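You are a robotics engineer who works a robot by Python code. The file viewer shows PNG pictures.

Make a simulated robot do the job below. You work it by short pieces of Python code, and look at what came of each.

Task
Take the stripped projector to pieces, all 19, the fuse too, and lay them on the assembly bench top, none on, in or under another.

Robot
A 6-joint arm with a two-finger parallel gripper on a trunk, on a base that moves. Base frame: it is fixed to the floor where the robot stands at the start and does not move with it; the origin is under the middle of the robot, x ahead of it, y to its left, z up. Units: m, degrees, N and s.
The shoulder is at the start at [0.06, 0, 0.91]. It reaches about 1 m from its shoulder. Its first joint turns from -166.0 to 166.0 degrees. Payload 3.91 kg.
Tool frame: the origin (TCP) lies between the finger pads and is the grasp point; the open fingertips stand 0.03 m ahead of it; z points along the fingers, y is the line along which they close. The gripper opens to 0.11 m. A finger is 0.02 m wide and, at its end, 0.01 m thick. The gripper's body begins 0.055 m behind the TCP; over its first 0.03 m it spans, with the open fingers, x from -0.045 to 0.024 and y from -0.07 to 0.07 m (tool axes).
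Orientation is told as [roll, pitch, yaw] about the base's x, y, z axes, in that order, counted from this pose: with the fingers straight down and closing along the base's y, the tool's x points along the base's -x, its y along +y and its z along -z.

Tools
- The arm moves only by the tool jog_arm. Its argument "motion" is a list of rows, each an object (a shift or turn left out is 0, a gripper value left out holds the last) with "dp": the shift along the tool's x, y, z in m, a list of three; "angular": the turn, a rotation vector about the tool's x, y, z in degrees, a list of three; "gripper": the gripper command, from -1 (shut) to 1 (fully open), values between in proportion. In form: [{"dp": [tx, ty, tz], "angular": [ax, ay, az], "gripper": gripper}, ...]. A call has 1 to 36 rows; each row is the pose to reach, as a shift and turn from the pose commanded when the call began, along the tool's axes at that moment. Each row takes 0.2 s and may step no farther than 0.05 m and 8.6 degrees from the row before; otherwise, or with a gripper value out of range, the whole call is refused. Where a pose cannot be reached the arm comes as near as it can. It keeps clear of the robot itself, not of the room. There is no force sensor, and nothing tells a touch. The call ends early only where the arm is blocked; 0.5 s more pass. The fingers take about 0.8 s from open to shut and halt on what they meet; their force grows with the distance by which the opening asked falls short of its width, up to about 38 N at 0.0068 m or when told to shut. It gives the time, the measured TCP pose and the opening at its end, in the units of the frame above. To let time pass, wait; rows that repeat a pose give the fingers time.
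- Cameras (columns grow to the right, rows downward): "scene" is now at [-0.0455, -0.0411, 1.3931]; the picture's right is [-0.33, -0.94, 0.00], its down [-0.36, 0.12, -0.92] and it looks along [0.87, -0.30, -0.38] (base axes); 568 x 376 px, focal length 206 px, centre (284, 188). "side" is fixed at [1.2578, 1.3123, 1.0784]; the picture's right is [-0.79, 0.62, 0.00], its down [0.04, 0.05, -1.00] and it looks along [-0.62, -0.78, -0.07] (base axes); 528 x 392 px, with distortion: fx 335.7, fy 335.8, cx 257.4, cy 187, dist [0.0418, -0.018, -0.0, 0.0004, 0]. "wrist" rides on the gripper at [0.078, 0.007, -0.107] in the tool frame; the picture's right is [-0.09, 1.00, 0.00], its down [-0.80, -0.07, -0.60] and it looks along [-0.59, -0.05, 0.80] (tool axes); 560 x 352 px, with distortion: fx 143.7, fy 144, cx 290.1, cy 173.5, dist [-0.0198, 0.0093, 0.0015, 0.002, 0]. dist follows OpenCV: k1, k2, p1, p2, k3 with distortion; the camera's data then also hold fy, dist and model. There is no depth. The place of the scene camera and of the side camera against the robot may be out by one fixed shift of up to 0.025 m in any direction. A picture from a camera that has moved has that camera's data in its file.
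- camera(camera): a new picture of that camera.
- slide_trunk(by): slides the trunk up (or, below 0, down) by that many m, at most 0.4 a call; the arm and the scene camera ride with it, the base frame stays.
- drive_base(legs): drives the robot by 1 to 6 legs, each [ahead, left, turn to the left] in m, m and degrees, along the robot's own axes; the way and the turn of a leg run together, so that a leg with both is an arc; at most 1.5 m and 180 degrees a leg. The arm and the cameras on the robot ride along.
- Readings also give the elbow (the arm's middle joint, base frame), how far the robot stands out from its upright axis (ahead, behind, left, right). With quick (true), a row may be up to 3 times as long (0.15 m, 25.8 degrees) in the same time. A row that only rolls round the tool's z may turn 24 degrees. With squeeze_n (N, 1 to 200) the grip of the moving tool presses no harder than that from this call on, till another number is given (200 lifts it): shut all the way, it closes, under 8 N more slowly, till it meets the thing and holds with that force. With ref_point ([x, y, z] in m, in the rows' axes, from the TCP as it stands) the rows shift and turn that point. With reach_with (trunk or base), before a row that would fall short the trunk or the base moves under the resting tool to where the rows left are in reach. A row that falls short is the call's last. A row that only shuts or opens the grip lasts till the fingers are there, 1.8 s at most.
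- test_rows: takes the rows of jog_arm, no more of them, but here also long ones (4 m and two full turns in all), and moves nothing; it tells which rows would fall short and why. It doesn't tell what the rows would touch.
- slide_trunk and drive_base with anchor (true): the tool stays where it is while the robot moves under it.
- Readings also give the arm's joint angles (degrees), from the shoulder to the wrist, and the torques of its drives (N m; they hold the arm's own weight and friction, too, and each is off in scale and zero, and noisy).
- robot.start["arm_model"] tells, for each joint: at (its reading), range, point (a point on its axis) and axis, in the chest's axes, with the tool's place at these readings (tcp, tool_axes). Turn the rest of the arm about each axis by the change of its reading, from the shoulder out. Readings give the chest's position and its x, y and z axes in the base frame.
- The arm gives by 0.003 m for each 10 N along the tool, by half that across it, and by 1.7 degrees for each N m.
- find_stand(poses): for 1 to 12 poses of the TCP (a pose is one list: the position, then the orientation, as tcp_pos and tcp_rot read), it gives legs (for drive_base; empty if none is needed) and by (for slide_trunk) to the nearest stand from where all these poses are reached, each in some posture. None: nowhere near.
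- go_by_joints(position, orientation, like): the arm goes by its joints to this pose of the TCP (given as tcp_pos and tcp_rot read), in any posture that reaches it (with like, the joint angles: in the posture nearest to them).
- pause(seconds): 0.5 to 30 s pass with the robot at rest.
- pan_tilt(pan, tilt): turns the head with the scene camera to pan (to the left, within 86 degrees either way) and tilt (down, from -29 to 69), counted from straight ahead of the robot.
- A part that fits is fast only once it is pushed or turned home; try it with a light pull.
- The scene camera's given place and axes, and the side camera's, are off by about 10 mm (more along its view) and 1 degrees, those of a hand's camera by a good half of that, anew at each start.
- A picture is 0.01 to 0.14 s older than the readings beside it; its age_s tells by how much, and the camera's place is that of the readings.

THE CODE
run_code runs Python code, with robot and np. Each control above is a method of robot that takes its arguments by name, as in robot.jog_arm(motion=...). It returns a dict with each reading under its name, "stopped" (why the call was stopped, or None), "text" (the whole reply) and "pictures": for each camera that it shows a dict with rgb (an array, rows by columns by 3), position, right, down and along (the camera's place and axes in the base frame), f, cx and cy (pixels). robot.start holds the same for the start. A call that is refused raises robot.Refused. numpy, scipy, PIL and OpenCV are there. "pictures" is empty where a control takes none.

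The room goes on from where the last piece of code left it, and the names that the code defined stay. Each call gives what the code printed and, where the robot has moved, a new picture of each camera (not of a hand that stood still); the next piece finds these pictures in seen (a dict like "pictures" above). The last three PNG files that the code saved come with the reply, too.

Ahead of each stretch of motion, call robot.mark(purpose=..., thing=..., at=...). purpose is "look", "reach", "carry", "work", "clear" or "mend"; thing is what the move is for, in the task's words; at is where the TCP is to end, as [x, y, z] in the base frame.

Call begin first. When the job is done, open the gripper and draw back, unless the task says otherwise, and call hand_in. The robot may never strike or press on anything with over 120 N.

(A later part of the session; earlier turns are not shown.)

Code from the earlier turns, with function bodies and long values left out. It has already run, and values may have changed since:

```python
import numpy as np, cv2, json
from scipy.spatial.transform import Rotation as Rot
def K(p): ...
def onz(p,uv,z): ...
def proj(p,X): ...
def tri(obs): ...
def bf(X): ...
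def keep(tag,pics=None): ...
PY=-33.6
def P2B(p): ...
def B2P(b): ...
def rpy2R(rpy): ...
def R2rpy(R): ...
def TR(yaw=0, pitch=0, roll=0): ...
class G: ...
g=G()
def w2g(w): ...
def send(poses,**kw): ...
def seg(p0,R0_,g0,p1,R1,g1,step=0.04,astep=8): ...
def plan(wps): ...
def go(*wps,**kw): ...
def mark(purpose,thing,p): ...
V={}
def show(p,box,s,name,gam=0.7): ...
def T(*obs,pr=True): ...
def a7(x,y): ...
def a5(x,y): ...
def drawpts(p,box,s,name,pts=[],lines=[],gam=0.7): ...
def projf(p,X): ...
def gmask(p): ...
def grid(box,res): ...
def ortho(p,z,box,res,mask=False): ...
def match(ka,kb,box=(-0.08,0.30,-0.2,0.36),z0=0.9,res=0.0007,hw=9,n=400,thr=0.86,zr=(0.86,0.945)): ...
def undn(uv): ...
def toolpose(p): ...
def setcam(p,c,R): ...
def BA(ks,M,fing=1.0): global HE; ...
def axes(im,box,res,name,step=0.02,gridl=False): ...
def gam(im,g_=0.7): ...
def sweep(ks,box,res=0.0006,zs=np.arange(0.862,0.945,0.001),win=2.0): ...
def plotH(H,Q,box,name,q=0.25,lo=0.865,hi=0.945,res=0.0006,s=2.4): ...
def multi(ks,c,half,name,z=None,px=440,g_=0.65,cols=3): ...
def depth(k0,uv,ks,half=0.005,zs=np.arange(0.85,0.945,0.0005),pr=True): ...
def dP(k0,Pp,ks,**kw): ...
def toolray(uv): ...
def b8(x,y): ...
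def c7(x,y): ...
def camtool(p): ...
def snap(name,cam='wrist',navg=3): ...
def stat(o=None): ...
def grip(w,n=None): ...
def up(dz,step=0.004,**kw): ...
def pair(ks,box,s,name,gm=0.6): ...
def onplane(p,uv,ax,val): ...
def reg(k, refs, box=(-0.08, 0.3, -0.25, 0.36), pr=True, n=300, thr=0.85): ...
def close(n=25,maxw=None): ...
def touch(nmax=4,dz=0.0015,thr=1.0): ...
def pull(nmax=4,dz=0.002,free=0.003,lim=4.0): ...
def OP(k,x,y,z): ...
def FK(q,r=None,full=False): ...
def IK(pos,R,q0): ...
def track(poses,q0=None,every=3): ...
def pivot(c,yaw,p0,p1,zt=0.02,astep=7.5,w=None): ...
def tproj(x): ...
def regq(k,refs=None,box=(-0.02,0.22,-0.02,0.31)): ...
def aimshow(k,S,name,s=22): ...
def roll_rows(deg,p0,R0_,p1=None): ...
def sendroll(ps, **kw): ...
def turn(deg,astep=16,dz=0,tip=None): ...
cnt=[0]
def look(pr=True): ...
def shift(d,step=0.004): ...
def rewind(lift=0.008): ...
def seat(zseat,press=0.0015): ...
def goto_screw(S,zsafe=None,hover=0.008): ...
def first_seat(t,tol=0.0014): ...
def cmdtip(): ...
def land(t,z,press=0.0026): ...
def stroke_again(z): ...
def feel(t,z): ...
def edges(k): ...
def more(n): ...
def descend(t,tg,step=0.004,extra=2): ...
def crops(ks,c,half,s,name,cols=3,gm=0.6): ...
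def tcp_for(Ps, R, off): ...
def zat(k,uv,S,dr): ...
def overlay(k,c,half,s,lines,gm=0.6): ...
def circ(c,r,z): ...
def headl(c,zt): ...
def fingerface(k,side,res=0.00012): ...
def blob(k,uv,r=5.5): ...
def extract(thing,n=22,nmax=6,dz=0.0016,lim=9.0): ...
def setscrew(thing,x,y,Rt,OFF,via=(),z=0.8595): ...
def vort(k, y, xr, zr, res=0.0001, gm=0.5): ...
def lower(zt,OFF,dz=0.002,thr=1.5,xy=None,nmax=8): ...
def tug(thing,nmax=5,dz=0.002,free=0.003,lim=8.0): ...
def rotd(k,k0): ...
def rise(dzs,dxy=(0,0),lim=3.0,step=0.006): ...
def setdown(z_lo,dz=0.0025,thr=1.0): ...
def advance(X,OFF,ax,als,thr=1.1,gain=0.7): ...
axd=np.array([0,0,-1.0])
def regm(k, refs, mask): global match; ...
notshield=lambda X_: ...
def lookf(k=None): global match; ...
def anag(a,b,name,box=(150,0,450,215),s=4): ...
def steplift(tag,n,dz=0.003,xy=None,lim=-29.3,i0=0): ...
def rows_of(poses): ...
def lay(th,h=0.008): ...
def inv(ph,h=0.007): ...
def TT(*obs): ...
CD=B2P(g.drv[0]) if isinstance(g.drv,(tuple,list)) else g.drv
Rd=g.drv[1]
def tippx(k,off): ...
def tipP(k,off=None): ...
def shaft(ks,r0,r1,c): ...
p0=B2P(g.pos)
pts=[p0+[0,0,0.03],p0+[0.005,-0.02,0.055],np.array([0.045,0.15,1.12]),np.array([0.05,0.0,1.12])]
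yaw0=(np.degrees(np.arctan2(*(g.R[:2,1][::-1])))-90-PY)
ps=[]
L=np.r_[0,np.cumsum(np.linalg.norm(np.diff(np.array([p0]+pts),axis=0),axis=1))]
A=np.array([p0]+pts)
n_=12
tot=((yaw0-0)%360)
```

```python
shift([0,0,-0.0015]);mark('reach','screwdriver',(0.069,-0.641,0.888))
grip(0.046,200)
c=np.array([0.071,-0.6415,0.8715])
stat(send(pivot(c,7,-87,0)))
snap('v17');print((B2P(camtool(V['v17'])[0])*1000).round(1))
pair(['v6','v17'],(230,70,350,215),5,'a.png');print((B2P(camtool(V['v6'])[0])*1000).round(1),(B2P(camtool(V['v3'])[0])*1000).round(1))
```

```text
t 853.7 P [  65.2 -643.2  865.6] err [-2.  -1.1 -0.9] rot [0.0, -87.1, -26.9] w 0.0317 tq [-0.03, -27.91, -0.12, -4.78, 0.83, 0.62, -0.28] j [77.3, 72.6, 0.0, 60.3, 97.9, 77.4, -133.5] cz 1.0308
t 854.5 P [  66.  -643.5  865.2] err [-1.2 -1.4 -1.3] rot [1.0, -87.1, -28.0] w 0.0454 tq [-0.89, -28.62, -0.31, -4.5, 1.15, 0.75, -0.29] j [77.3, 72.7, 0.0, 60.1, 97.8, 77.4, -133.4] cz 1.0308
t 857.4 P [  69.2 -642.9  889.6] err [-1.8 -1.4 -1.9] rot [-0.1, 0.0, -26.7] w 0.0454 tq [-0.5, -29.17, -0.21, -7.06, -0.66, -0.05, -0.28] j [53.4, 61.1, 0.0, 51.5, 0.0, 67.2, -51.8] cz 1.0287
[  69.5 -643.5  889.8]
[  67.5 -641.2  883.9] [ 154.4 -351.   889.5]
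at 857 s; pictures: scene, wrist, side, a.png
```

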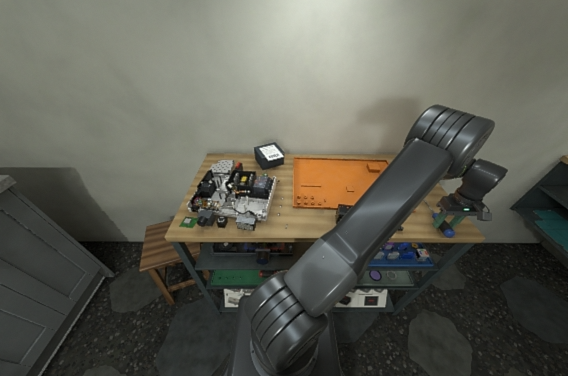

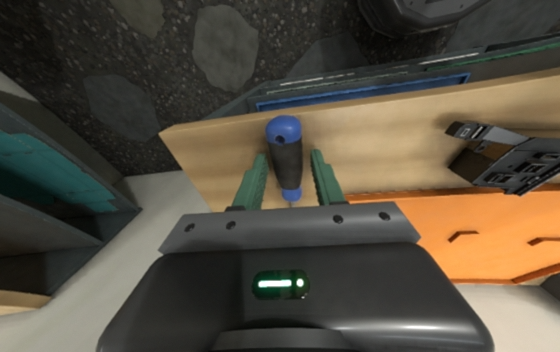

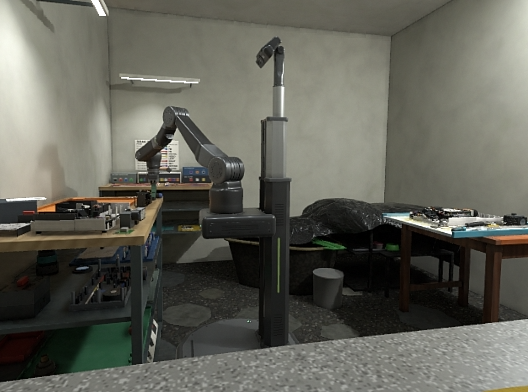

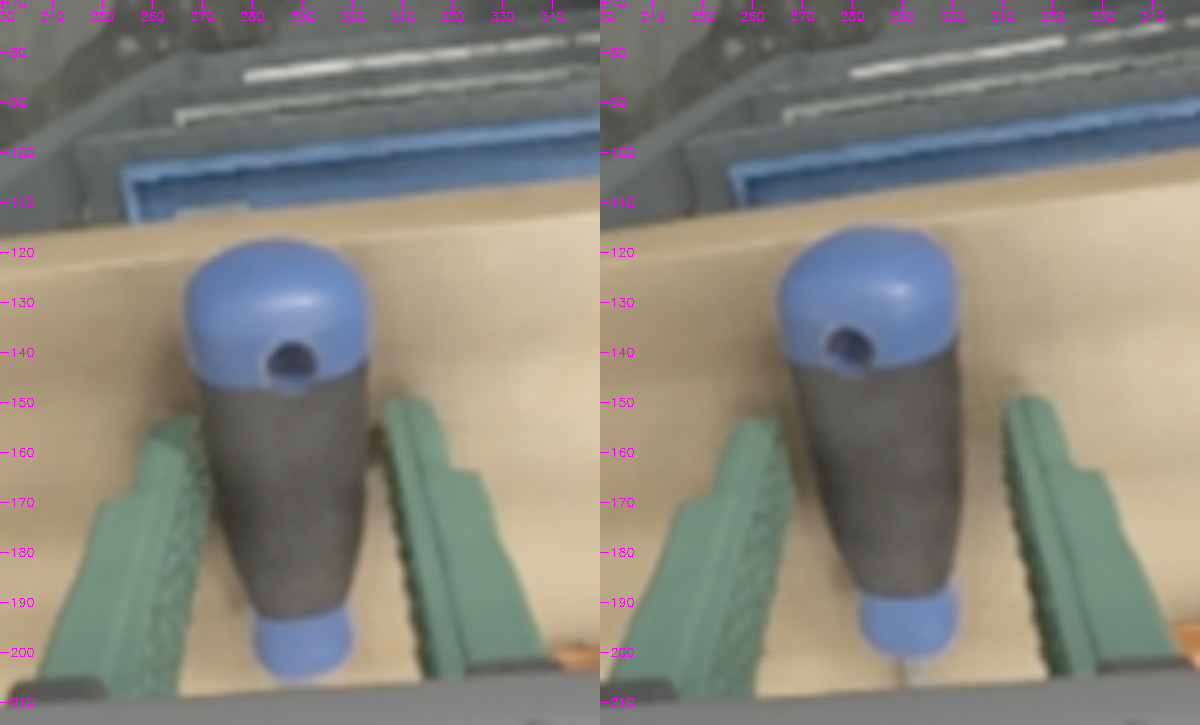

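```python
shift([0,0,-0.003]);close(30);zg=B2P(g.r['tcp_pos'])[2]
tg=np.array([0.1545,-0.351,zg+0.0045]);mark('carry','screwdriver',tg)
go({'p':B2P(g.pos)+[0,0,0.02],'step':0.012},{'p':(0.085,-0.600,0.950),'R':TR(-5)},{'p':(0.150,-0.380,0.950),'R':TR(-76)},{'p':tg+[0,0,0.025],'R':TR(-84)},{'p':tg+[0,0,0.004],'step':0.01})
print(setdown(zg-0.001,dz=0.002,thr=0.8))
mark('clear','screwdriver',tg+[0,0,0.07])
grip(0.048,200)
go({'p':B2P(g.pos)+[0,0,0.03],'step':0.018},{'p':(0.152,-0.345,0.945)})
snap('v18');multi(['v2','v18'],(0.16,-0.40,0.868),(0.05,0.12),'a.png',px=700,cols=2,g_=0.9)
```

```text
t 857.8 P [  69.7 -642.7  886.5] err [-1.3 -1.2 -2. ] rot [-0.1, -0.1, -26.7] w 0.0454 tq [-0.79, -28.97, -0.1, -6.97, -0.68, -0.09, -0.22] j [53.3, 61.2, 0.0, 51.8, 0.1, 66.7, -51.8] cz 1.0287
t 858.8 P [  69.5 -643.2  886.7] err [-1.5 -1.7 -1.8] rot [0.0, 0.0, -26.7] w 0.0325 tq [-0.12, -28.01, -0.05, -7.41, -0.98, -0.05, -0.23] j [53.4, 61.4, 0.0, 51.5, 0.1, 67.1, -51.9] cz 1.0287
t 862.8 P [ 154.5 -352.7  893.4] err [ 0.  -1.7 -1.8] rot [-0.1, 0.1, -117.3] w 0.0323 tq [-0.54, -24.39, -0.09, -5.85, -0.68, -0.08, -0.26] j [25.8, 48.9, 0.0, 76.8, 0.1, 54.3, 66.3] cz 1.0299
t 863.4 P [ 153.4 -352.6  891.1] err [-1.1 -1.6 -2.1] rot [0.0, 0.1, -117.8] w 0.0323 tq [-0.7, -23.72, -0.02, -5.14, -0.68, 0.07, -0.25] j [25.8, 49.1, 0.0, 76.9, 0.1, 54.0, 66.8] cz 1.03
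t 863.9 P [ 153.3 -352.5  890.9] err [-1.2 -1.5 -0.3] rot [0.0, -0.1, -117.8] w 0.0323 tq [-0.69, -21.32, -0.18, -4.73, -0.47, -0.09, -0.23] j [25.8, 49.1, 0.0, 77.0, -0.1, 53.8, 67.0] cz 1.03
True
t 864.7 P [ 152.7 -353.4  888.2] err [-1.8 -2.4 -3. ] rot [-0.1, -0.1, -117.8] w 0.0483 tq [-0.54, -24.24, -0.26, -5.68, -0.58, 0.04, -0.29] j [25.7, 49.2, 0.0, 77.1, -0.2, 53.6, 67.1] cz 1.0299
t 865.8 P [ 150.2 -348.8  944. ] err [-1.8 -3.8 -1. ] rot [-0.1, -0.1, -117.8] w 0.0483 tq [-1.21, -22.88, 0.01, -7.03, -0.7, 0.03, -0.2] j [25.3, 44.1, 0.0, 76.0, -0.2, 59.9, 67.4] cz 1.0299
at 866 s; pictures: scene, wrist, side, a.png
```

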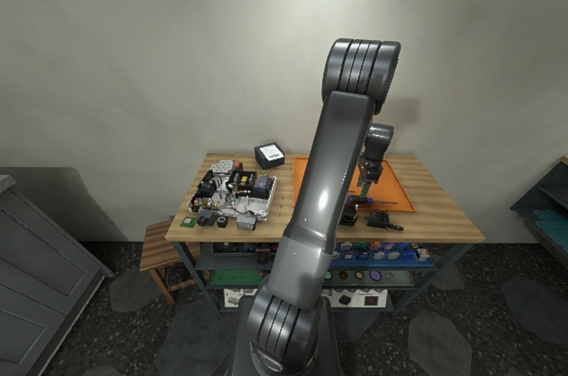

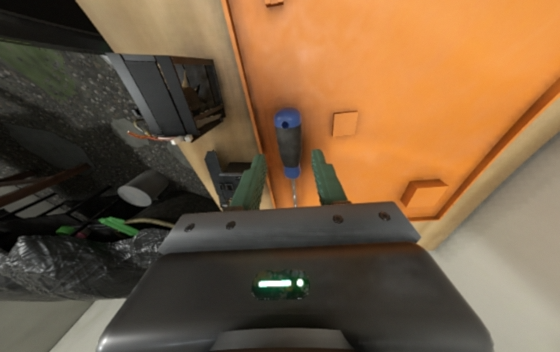

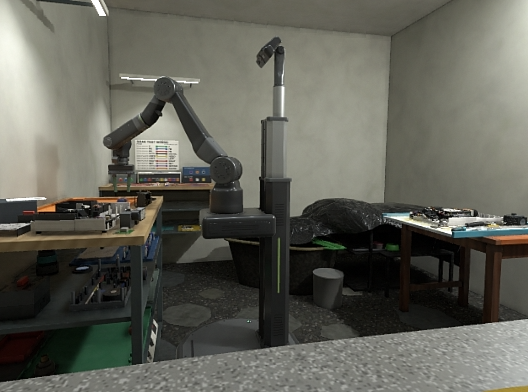

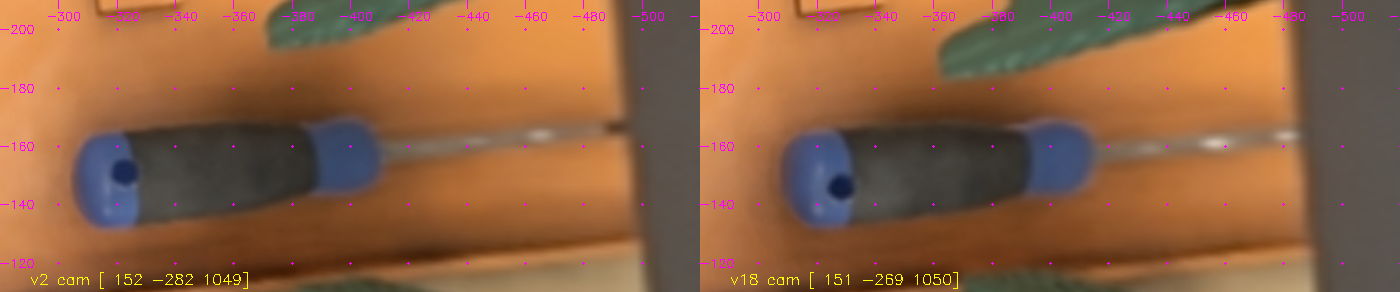

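```python
multi(['r2','t215','u3'],(0.032,0.203,0.886),0.026,'a.png',g_=0.7)
multi(['r2','t182','k5','w3','s3','t215'],(0.026,0.280,0.890),0.028,'b.png',g_=0.6)
crops(['t215','s3','s0','u3','t224','p2'],(0.028,0.280,0.885),28,8,'c.png',gm=0.55)
```

```text
at 866 s; pictures: a.png, b.png, c.png
```

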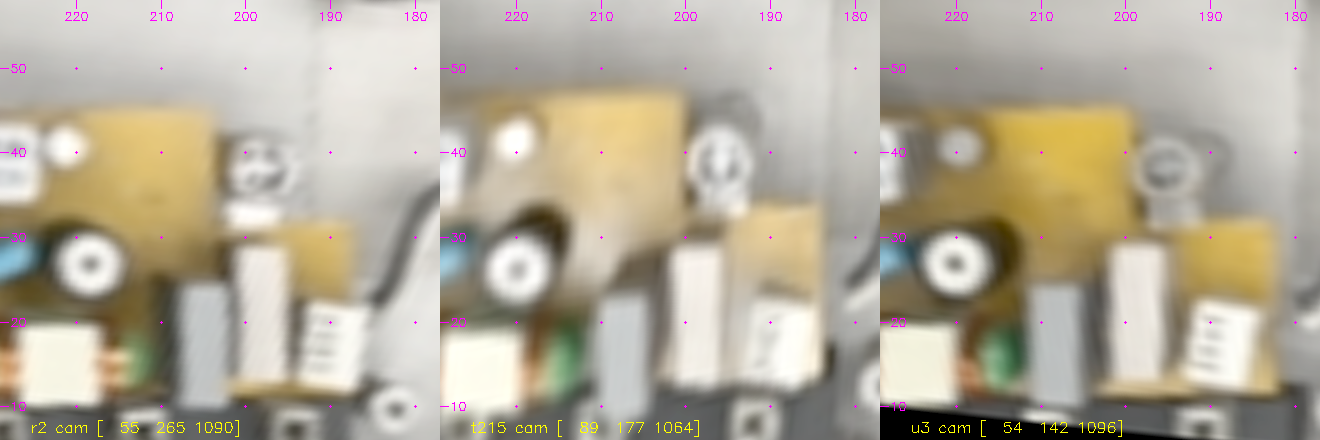

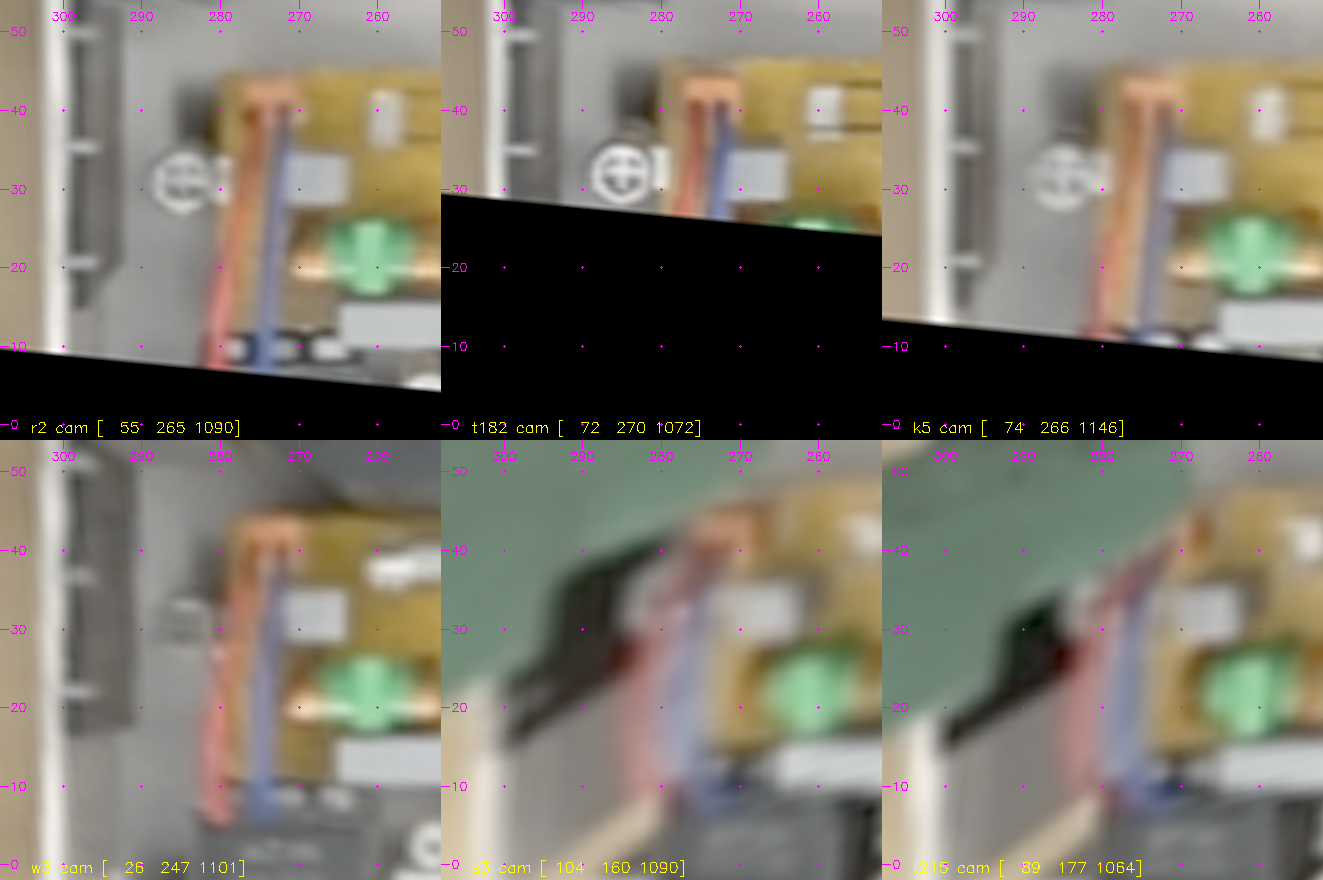

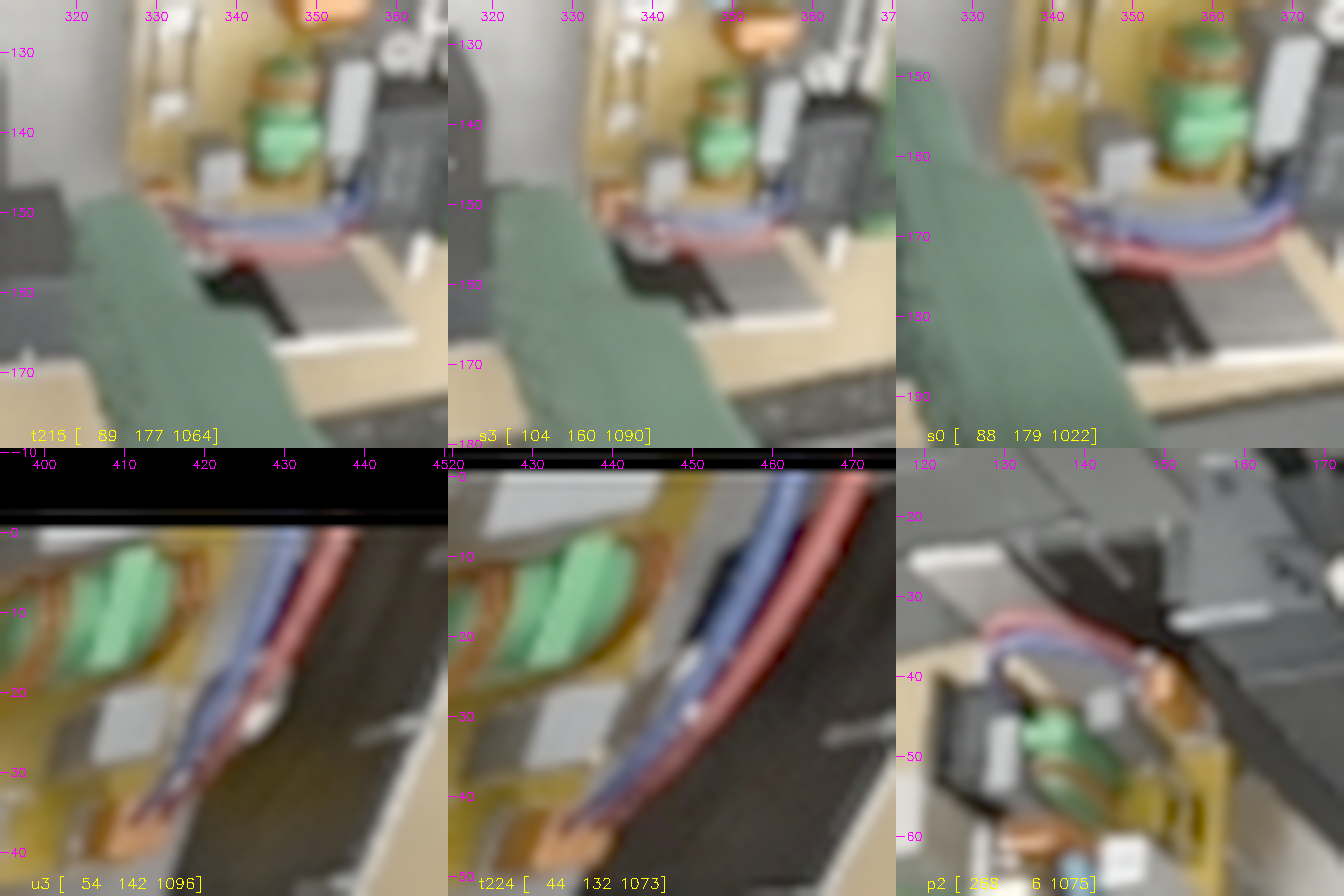

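```python
OFF=(0.0030,0,0.030);X=np.array([0.0381,0.1964,0.8797])
REF2=['r2','s3','t215','u3','t224','t148','w3'];g.mask=lambda P_: True
Rt=TR(0);tg=tcp_for(X,Rt,OFF);mark('reach','mains board screw',tg)
go({'p':(0.135,-0.25,1.00),'R':TR(-70)},{'p':(0.060,0.110,0.995),'R':TR(-8),'w':0.016},{'p':tg+[0.002,0.001,0.045],'R':Rt,'w':0.013},{'p':tg+[0.002,0.001,0.020],'step':0.014})
lookf();print((tipP(g.k,OFF)-X)*1000)
show(V[g.k],(255,120,325,180),14,'a.png');print(projf(V[g.k],P2B(X+[0,0,0.006])))
```

```text
t 870.6 P [ 41.  197.1 927.3] err [-2.1 -0.3 -2.4] rot [0.1, 0.2, -33.8] w 0.013 tq [-0.56, -21.57, -0.27, -5.81, -0.57, -0.09, -0.29] j [-37.6, 41.3, 0.0, 84.9, 0.3, 53.8, 46.2] cz 1.0286
   t276 tcp [ 43.6 196.4 926.9] cmd [ 43.1 197.4 929.7]
[ 2.431   0.0748 17.2418]
[287.5756 149.1958]
at 871 s; pictures: scene, wrist, side, a.png
```

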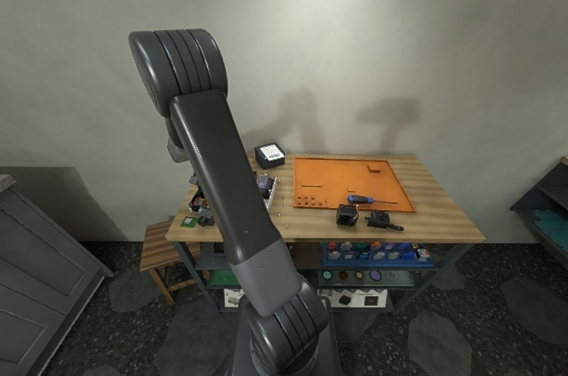

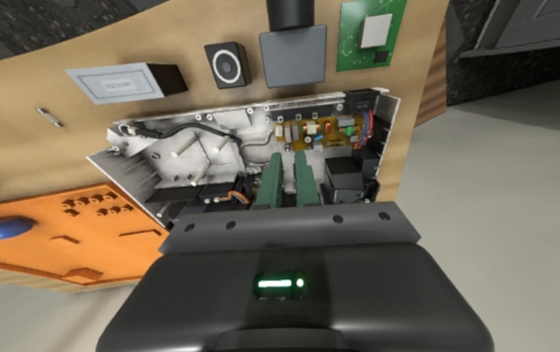

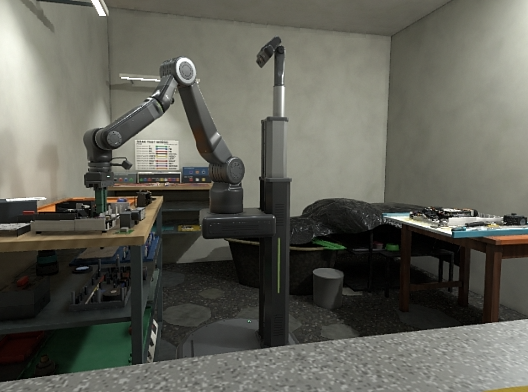

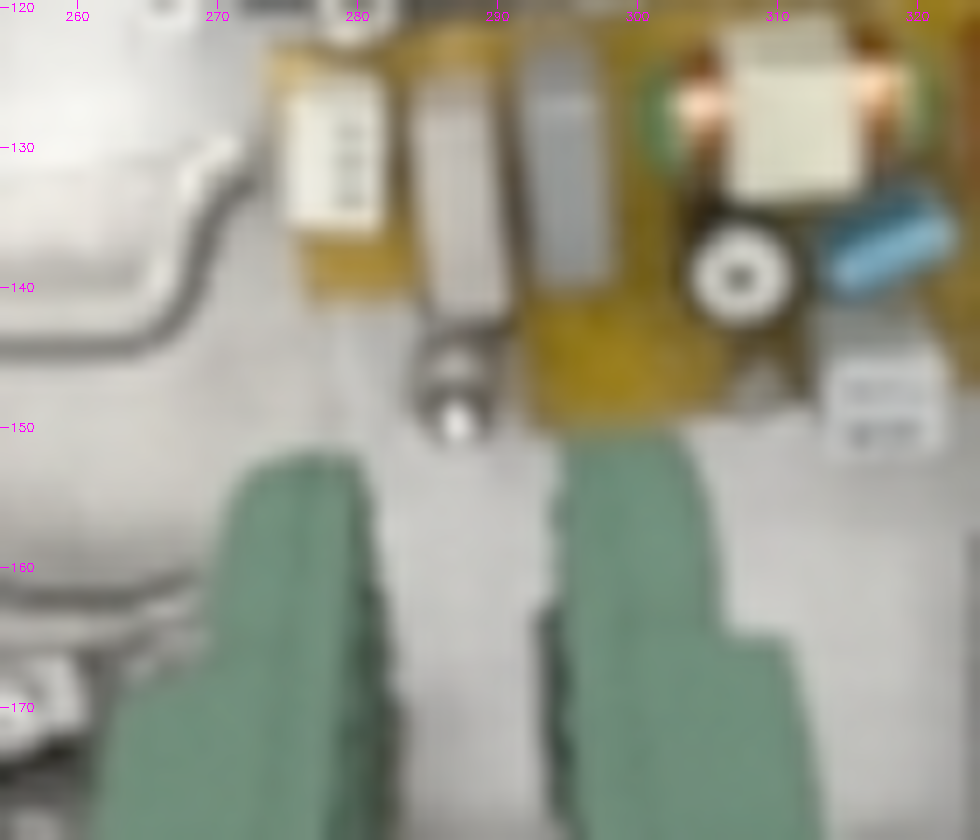

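```python
X[1]=0.1961
ok=advance(X,OFF,axd,[-0.009,-0.004,0.0]);print(ok)
show(V[g.k],(265,135,315,180),18,'a.png')
e_=tipP(g.k,OFF)-X
if e_[2]<0.0008 and abs(e_[1])<0.001:
    ok=extract('mains board screw');print('out',ok);lookf();show(V[g.k],(265,135,315,180),18,'b.png')
```

```text
t 871.5 P [ 41.4 194.8 921. ] err [-0.5 -2.4 -0.5] rot [0.1, 0.2, -33.8] w 0.013 tq [-0.41, -21.53, 0.06, -5.66, -0.64, -0.09, -0.27] j [-37.7, 41.8, 0.0, 85.3, 0.2, 52.8, 46.3] cz 1.0286
   t277 tcp [ 42.2 195.8 920.1] cmd [ 41.9 197.1 921.5]
   lat [ 1.  -0.2  0. ] along -10.4
t 872.2 P [ 40.2 196.3 913.6] err [-1.  -1.  -1.5] rot [0.1, 0.2, -33.8] w 0.013 tq [-0.25, -21.27, 0.31, -5.67, -0.62, -0.03, -0.31] j [-37.7, 42.4, 0.0, 85.7, 0.3, 51.9, 46.3] cz 1.0286
   t278 tcp [ 41.2 195.8 913.3] cmd [ 41.2 197.3 915.1]
   lat [ 0.  -0.2  0. ] along -3.6
t 872.7 P [ 39.4 195.7 912.7] err [-1.8 -1.8  1.2] rot [0.1, 0.2, -33.8] w 0.013 tq [-0.47, -21.29, -0.18, -5.29, -0.65, -0.09, -0.26] j [-37.7, 42.6, 0.0, 85.8, 0.3, 51.6, 46.3] cz 1.0286
   t279 tcp [ 41.3 195.5 911.3] cmd [ 41.2 197.4 911.5]
   lat [ 0.1 -0.6  0. ] along -1.6
True
at 873 s; pictures: scene, wrist, side, a.png
```

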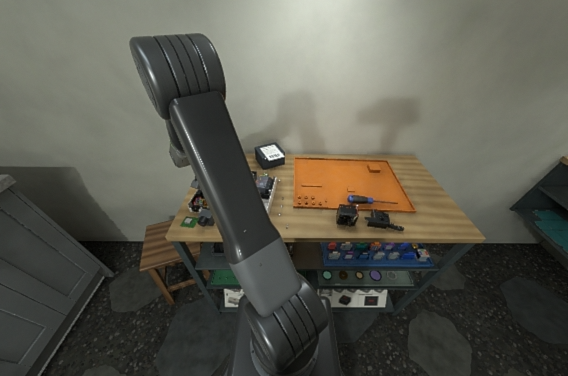

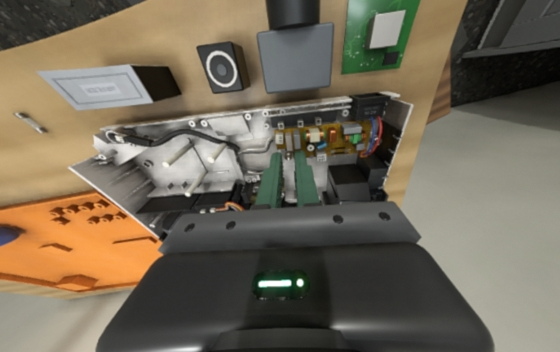

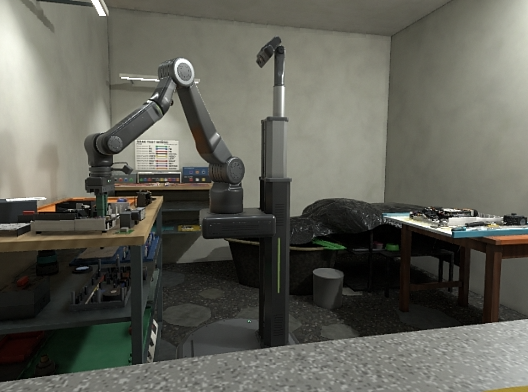

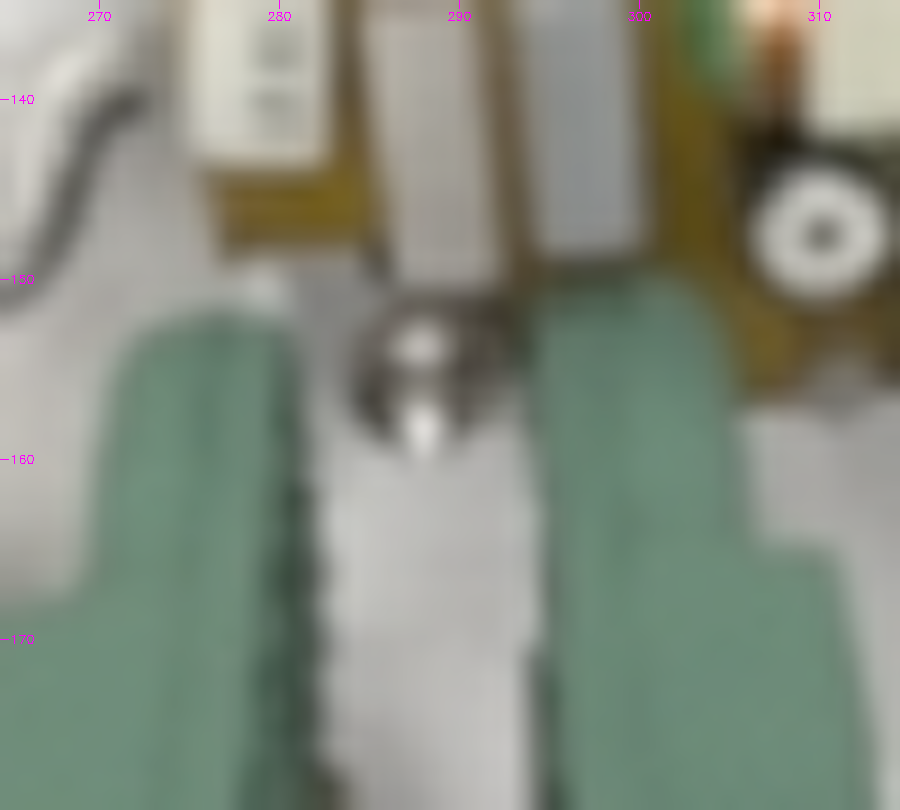

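```python
shift([0,0.0004,-0.0020]);lookf();e_=tipP(g.k,OFF)-X;print(e_*1000)
if e_[2]<0.0006 and abs(e_[1])<0.001:
    ok=extract('mains board screw');print('out',ok);lookf();show(V[g.k],(265,135,315,180),18,'b.png')
```

```text
t 873.2 P [ 39.3 195.5 909. ] err [-1.9 -2.4 -0.5] rot [0.1, 0.2, -33.8] w 0.013 tq [-0.66, -21.53, -0.15, -5.38, -0.61, -0.07, -0.24] j [-37.7, 42.9, 0.0, 85.9, 0.3, 51.2, 46.3] cz 1.0286
   t280 tcp [ 41.1 195.  908.2] cmd [ 41.2 197.8 909.5]
[-0.1164 -0.9952 -1.5341]
t 874.4 P [ 38.9 195.6 908.6] err [-2.3 -2.3 -0.9] rot [0.0, -0.1, -33.6] w 0.0077 tq [-0.58, -21.38, -0.16, -5.46, -0.62, 0.09, -0.25] j [-37.9, 42.7, 0.0, 86.2, -0.1, 50.9, 46.4] cz 1.0286
t 875.0 P [ 40.6 197.2 912.9] err [-0.5 -0.6  1. ] rot [0.0, -0.1, -33.6] w 0.0077 tq [0.38, -20.86, -0.16, -6.04, -0.79, -0.08, -0.28] j [-37.8, 42.6, 0.0, 86.0, -0.1, 51.2, 46.4] cz 1.0286
out True
   t281 tcp [ 41.4 195.8 910.3] cmd [ 41.2 197.8 911.9]
at 875 s; pictures: scene, wrist, side, b.png
```

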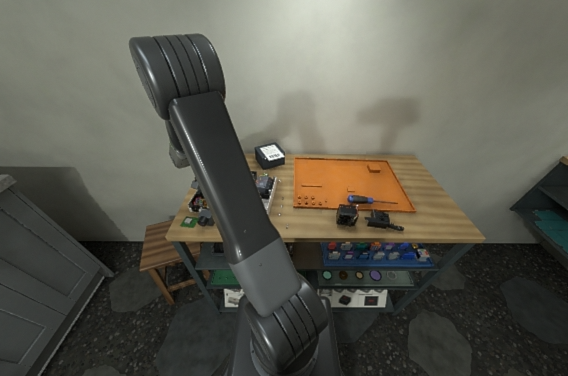

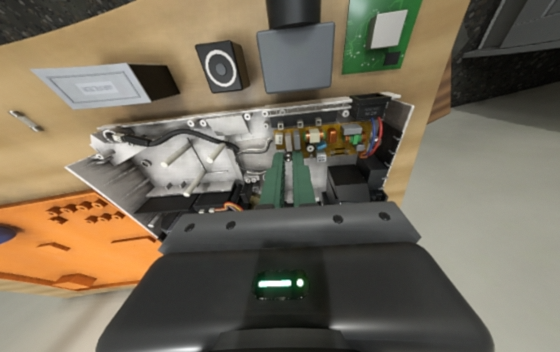

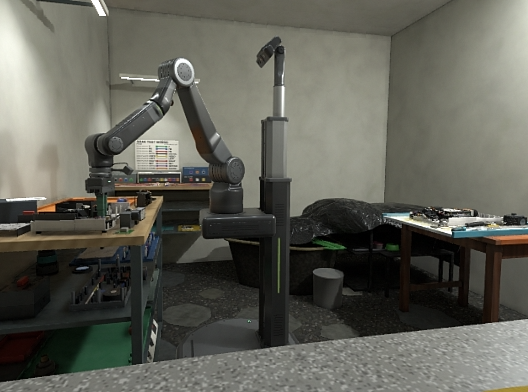

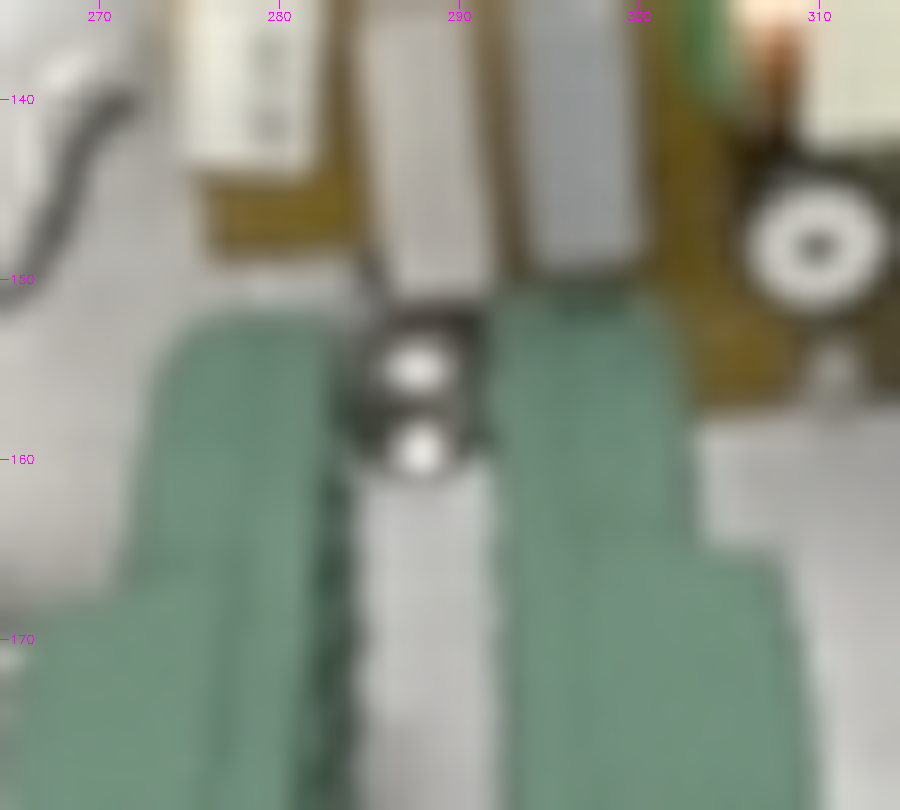

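```python
setscrew('mains board screw',0.165,-0.046,TR(0),OFF,via=({'p':(0.043,0.190,0.965)},{'p':(0.080,0.08,0.990)}),z=0.8582)
multi(['st'],(0.15,-0.03,0.858),(0.13,0.06),'b.png',px=400,cols=1)
```

```text
t 879.1 P [167.8 -48.2 888.4] err [-2.2 -3.2  0.2] rot [0.1, -0.1, -33.6] w 0.0077 tq [-0.79, -23.28, -0.21, -5.49, -0.67, 0.02, -0.2] j [-7.0, 46.7, 0.0, 82.7, 0.0, 50.3, 15.5] cz 1.0294
t 879.6 P [168.3 -46.1 886.9] err [-1.7 -1.1 -0.1] rot [0.1, -0.1, -33.6] w 0.0077 tq [-0.78, -22.26, -0.09, -5.43, -0.6, -0.09, -0.21] j [-7.0, 46.8, 0.0, 82.8, 0.0, 50.2, 15.5] cz 1.0294
t 880.8 P [168.2 -45.9 887.1] err [-1.8 -0.9  0.1] rot [0.1, 0.0, -33.6] w 0.0156 tq [-0.46, -22.57, -0.23, -5.37, -0.64, -0.02, -0.25] j [-7.1, 46.8, 0.0, 82.7, 0.0, 50.3, 15.5] cz 1.0294
t 881.9 P [165.8 -45.6 955.4] err [-4.2 -0.6 -1.6] rot [0.1, -0.1, -33.6] w 0.0156 tq [-0.67, -21.26, 0.03, -6.27, -0.66, 0.07, -0.21] j [-7.3, 40.4, 0.0, 80.7, 0.0, 58.7, 15.7] cz 1.0294
at 882 s; pictures: scene, wrist, side, a.png, b.png
```

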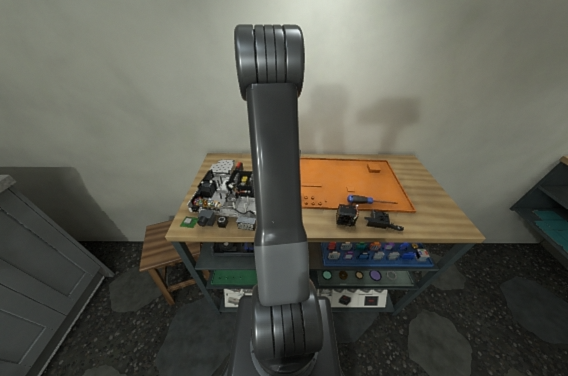

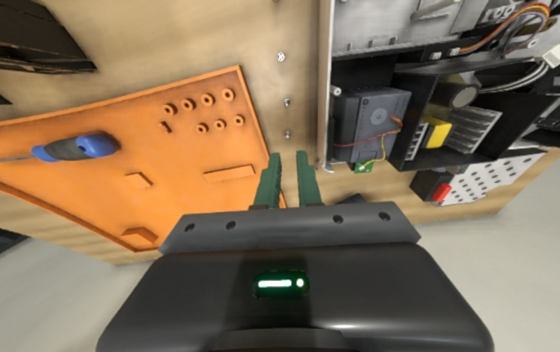

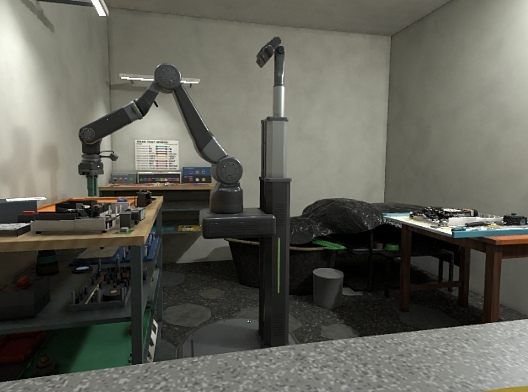

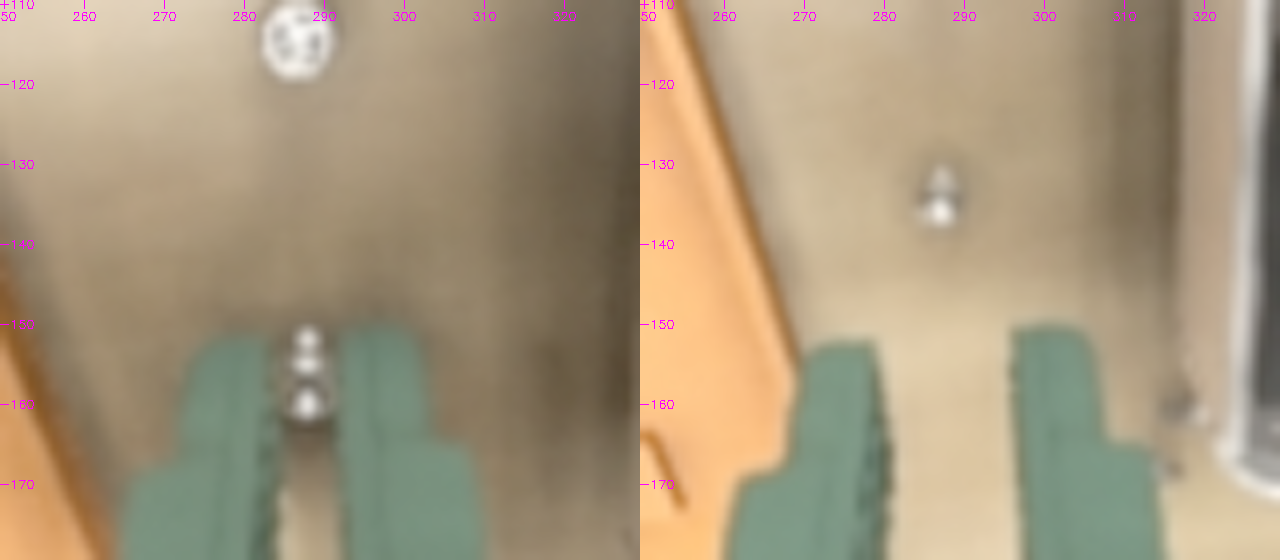

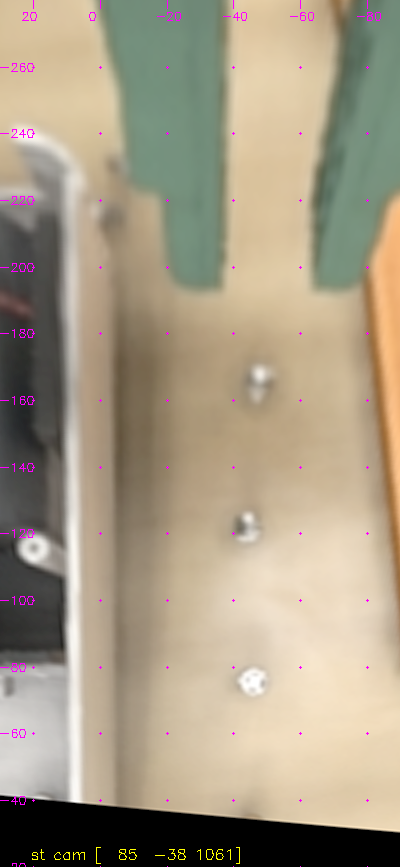

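```python
OFF=(-0.0018,0,0.030);X=np.array([0.0301,0.2855,0.8790])
REF2=['r2','t182','k5','t215','t276','t279','w3','s3'];g.mask=lambda P_: True
Rt=TR(-90);tg=tcp_for(X,Rt,OFF);print(tg);mark('reach','mains board screw',tg)
go({'p':(0.140,0.00,0.992),'R':TR(-10)},{'p':(0.055,0.230,0.985),'R':TR(-75),'w':0.013},{'p':tg+[0.002,0.001,0.050],'R':Rt},{'p':tg+[0.002,0.001,0.028],'step':0.014})
lookf();print((tipP(g.k,OFF)-X)*1000)
show(V[g.k],(245,105,335,185),11,'a.png');print(projf(V[g.k],P2B(X+[0,0,0.006])))
```

```text
[0.0301 0.2873 0.909 ]
t 885.8 P [ 28.7 287.3 936.2] err [-3.4 -1.  -0.8] rot [-0.2, 0.0, -123.7] w 0.0139 tq [-0.26, -23.82, 0.07, -6.46, -0.66, -0.13, -0.29] j [-45.0, 45.8, 0.0, 74.3, 0.2, 59.9, 143.4] cz 1.0307
   t282 tcp [ 31.1 287.9 935.1] cmd [ 32.1 288.3 937. ]
[ 0.8768  0.6703 26.068 ]
[287.7279 151.7109]
at 886 s; pictures: scene, wrist, side, a.png
```

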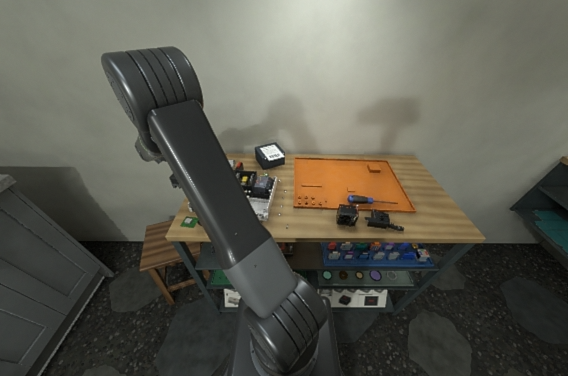

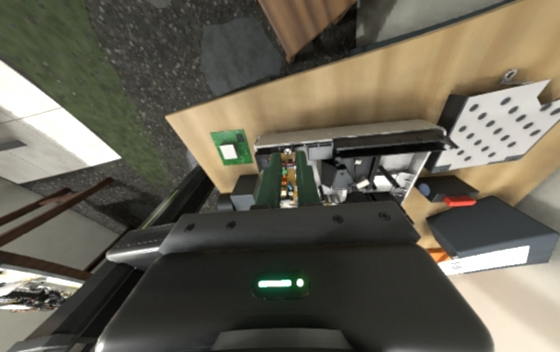

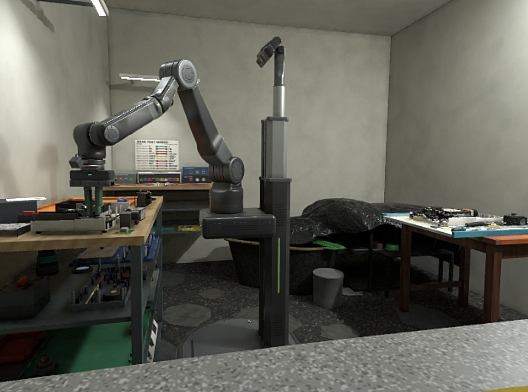

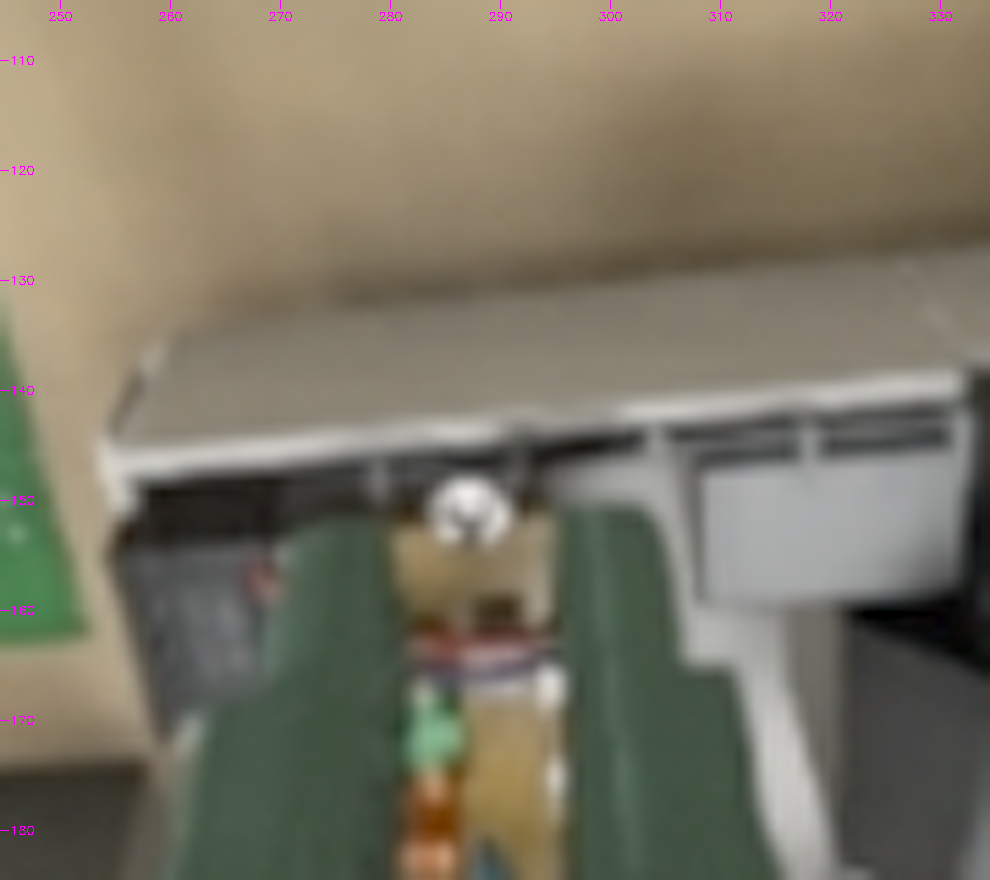

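```python
TT(('t282',(279,149.5)),('r2',(316.5,39.3)));TT(('t282',(291.5,148.3)),('r2',(316.5,57)))
TT(('t282',(304.3,145.5)),('r2',(315,73.8)))
X[0]=0.0297
ok=advance(X,OFF,axd,[-0.020,-0.016,-0.012,-0.008,-0.004,0.0],thr=0.9);print(ok)
show(V[g.k],(245,125,335,195),12,'a.png')
```

```text
[ 28.6 294.9 895.7] [[6.4, -0.6], [0.6, -10.1]]
[ 42.6 294.9 895.4] [[6.4, -0.6], [0.2, -8.8]]
[ 57.5 294.  889.4] [[6.4, -0.5], [-0.1, -7.7]]
t 886.5 P [ 28.4 287.9 929.8] err [-2.8  0.1 -1.1] rot [-0.2, 0.0, -123.7] w 0.0139 tq [-0.58, -23.16, -0.08, -6.34, -0.69, -0.09, -0.28] j [-45.0, 46.3, 0.0, 74.6, 0.2, 59.1, 143.4] cz 1.0307
   t283 tcp [ 31.  287.7 929.1] cmd [ 31.2 287.8 930.9]
   lat [1.2 0.4 0. ] along -20.1
t 887.1 P [ 28.6 286.5 926.7] err [-1.7 -1.  -0.2] rot [-0.1, 0.1, -123.7] w 0.0139 tq [-0.67, -19.19, -0.01, -4.62, -0.38, -0.15, -0.28] j [-45.0, 46.5, 0.0, 74.6, 0.2, 58.8, 143.4] cz 1.0309
   t284 tcp [ 31.4 286.9 926.8] cmd [ 30.4 287.5 926.9]
   lat [ 1.6 -0.4  0. ] along -17.8
   contact
False
at 887 s; pictures: scene, wrist, side, a.png
```

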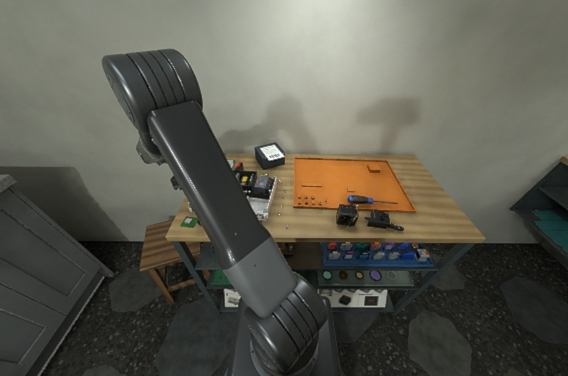

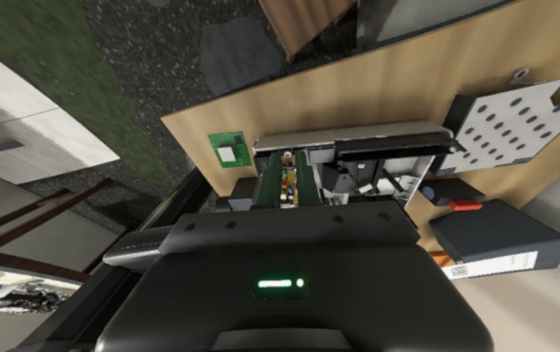

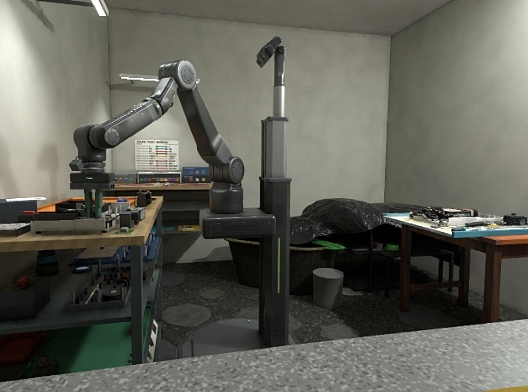

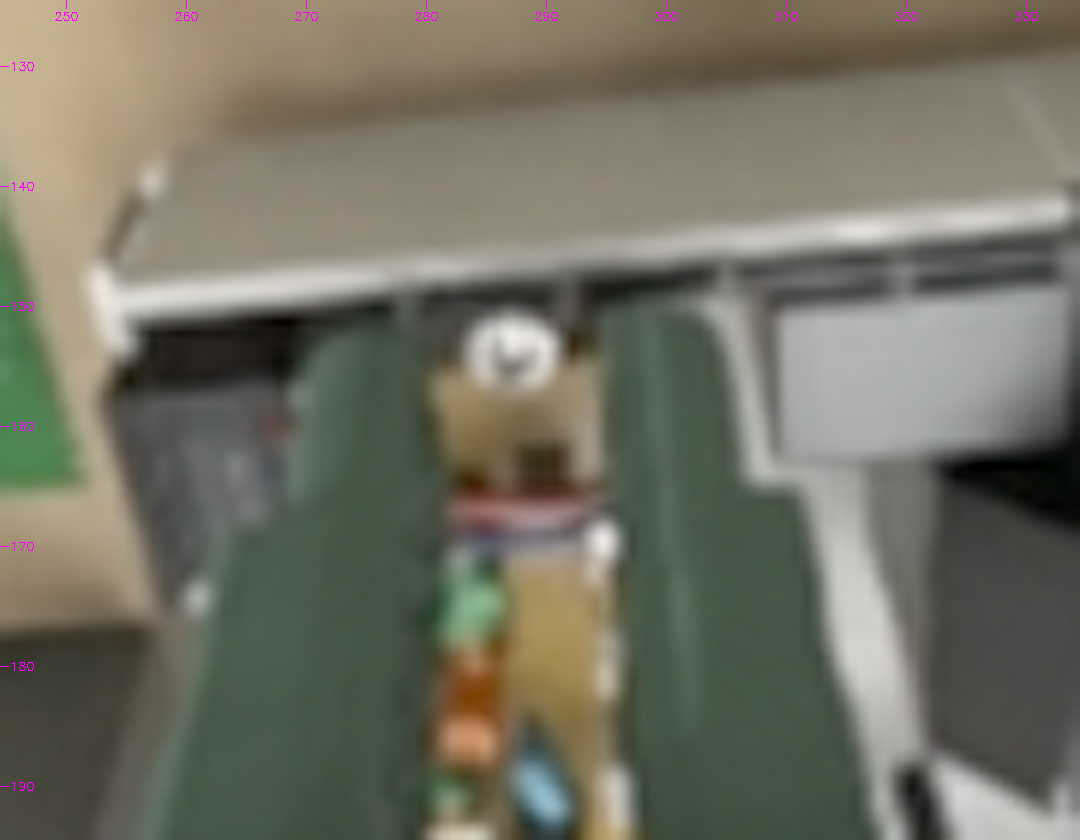

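```python
shift([-0.0008,0,0.0045]);lookf()
TT(('t282',(291.5,147.5)),('r2',(317,39.3)));TT(('t282',(304.3,145.5)),('r2',(317,57)));TT(('t282',(318,146)),('r2',(315.5,73.8)))
TT(('t282',(254.5,146)),('t215',(361.5,165.5)),('s3',(361.5,164)))
crops(['t276','t279','t281'],(0.022,0.280,0.888),28,8,'a.png',gm=0.6)
for z in (0.893,0.899): multi(['r2','t276','t215','t282'],(0.024,0.283,z),0.024,'b.png' if z<0.895 else 'c.png',g_=0.6,cols=4,px=380)
```

```text
t 887.9 P [ 28.4 285.5 929.8] err [-1.1 -2.  -1.6] rot [-0.2, 0.0, -123.7] w 0.0139 tq [-0.66, -23.56, -0.08, -6.37, -0.71, -0.15, -0.27] j [-45.0, 46.0, 0.0, 75.0, 0.2, 59.0, 143.4] cz 1.0307
   t285 tcp [ 29.6 285.9 929.6] cmd [ 29.6 287.5 931.4]
[ 35.6 295.2 894. ] [[0.1, -0.0], [-0.0, -0.2]]
[ 49.8 295.7 892.9] [[-0.1, 0.0], [0.0, 0.1]]
[ 64.8 294.2 894. ] [[-0.2, 0.0], [0.0, 0.3]]
[ -4.7 300.6 892.2] [[1.2, -0.5], [0.2, -0.1], [0.8, 0.1]]
at 888 s; pictures: scene, wrist, side, a.png, b.png, c.png
```

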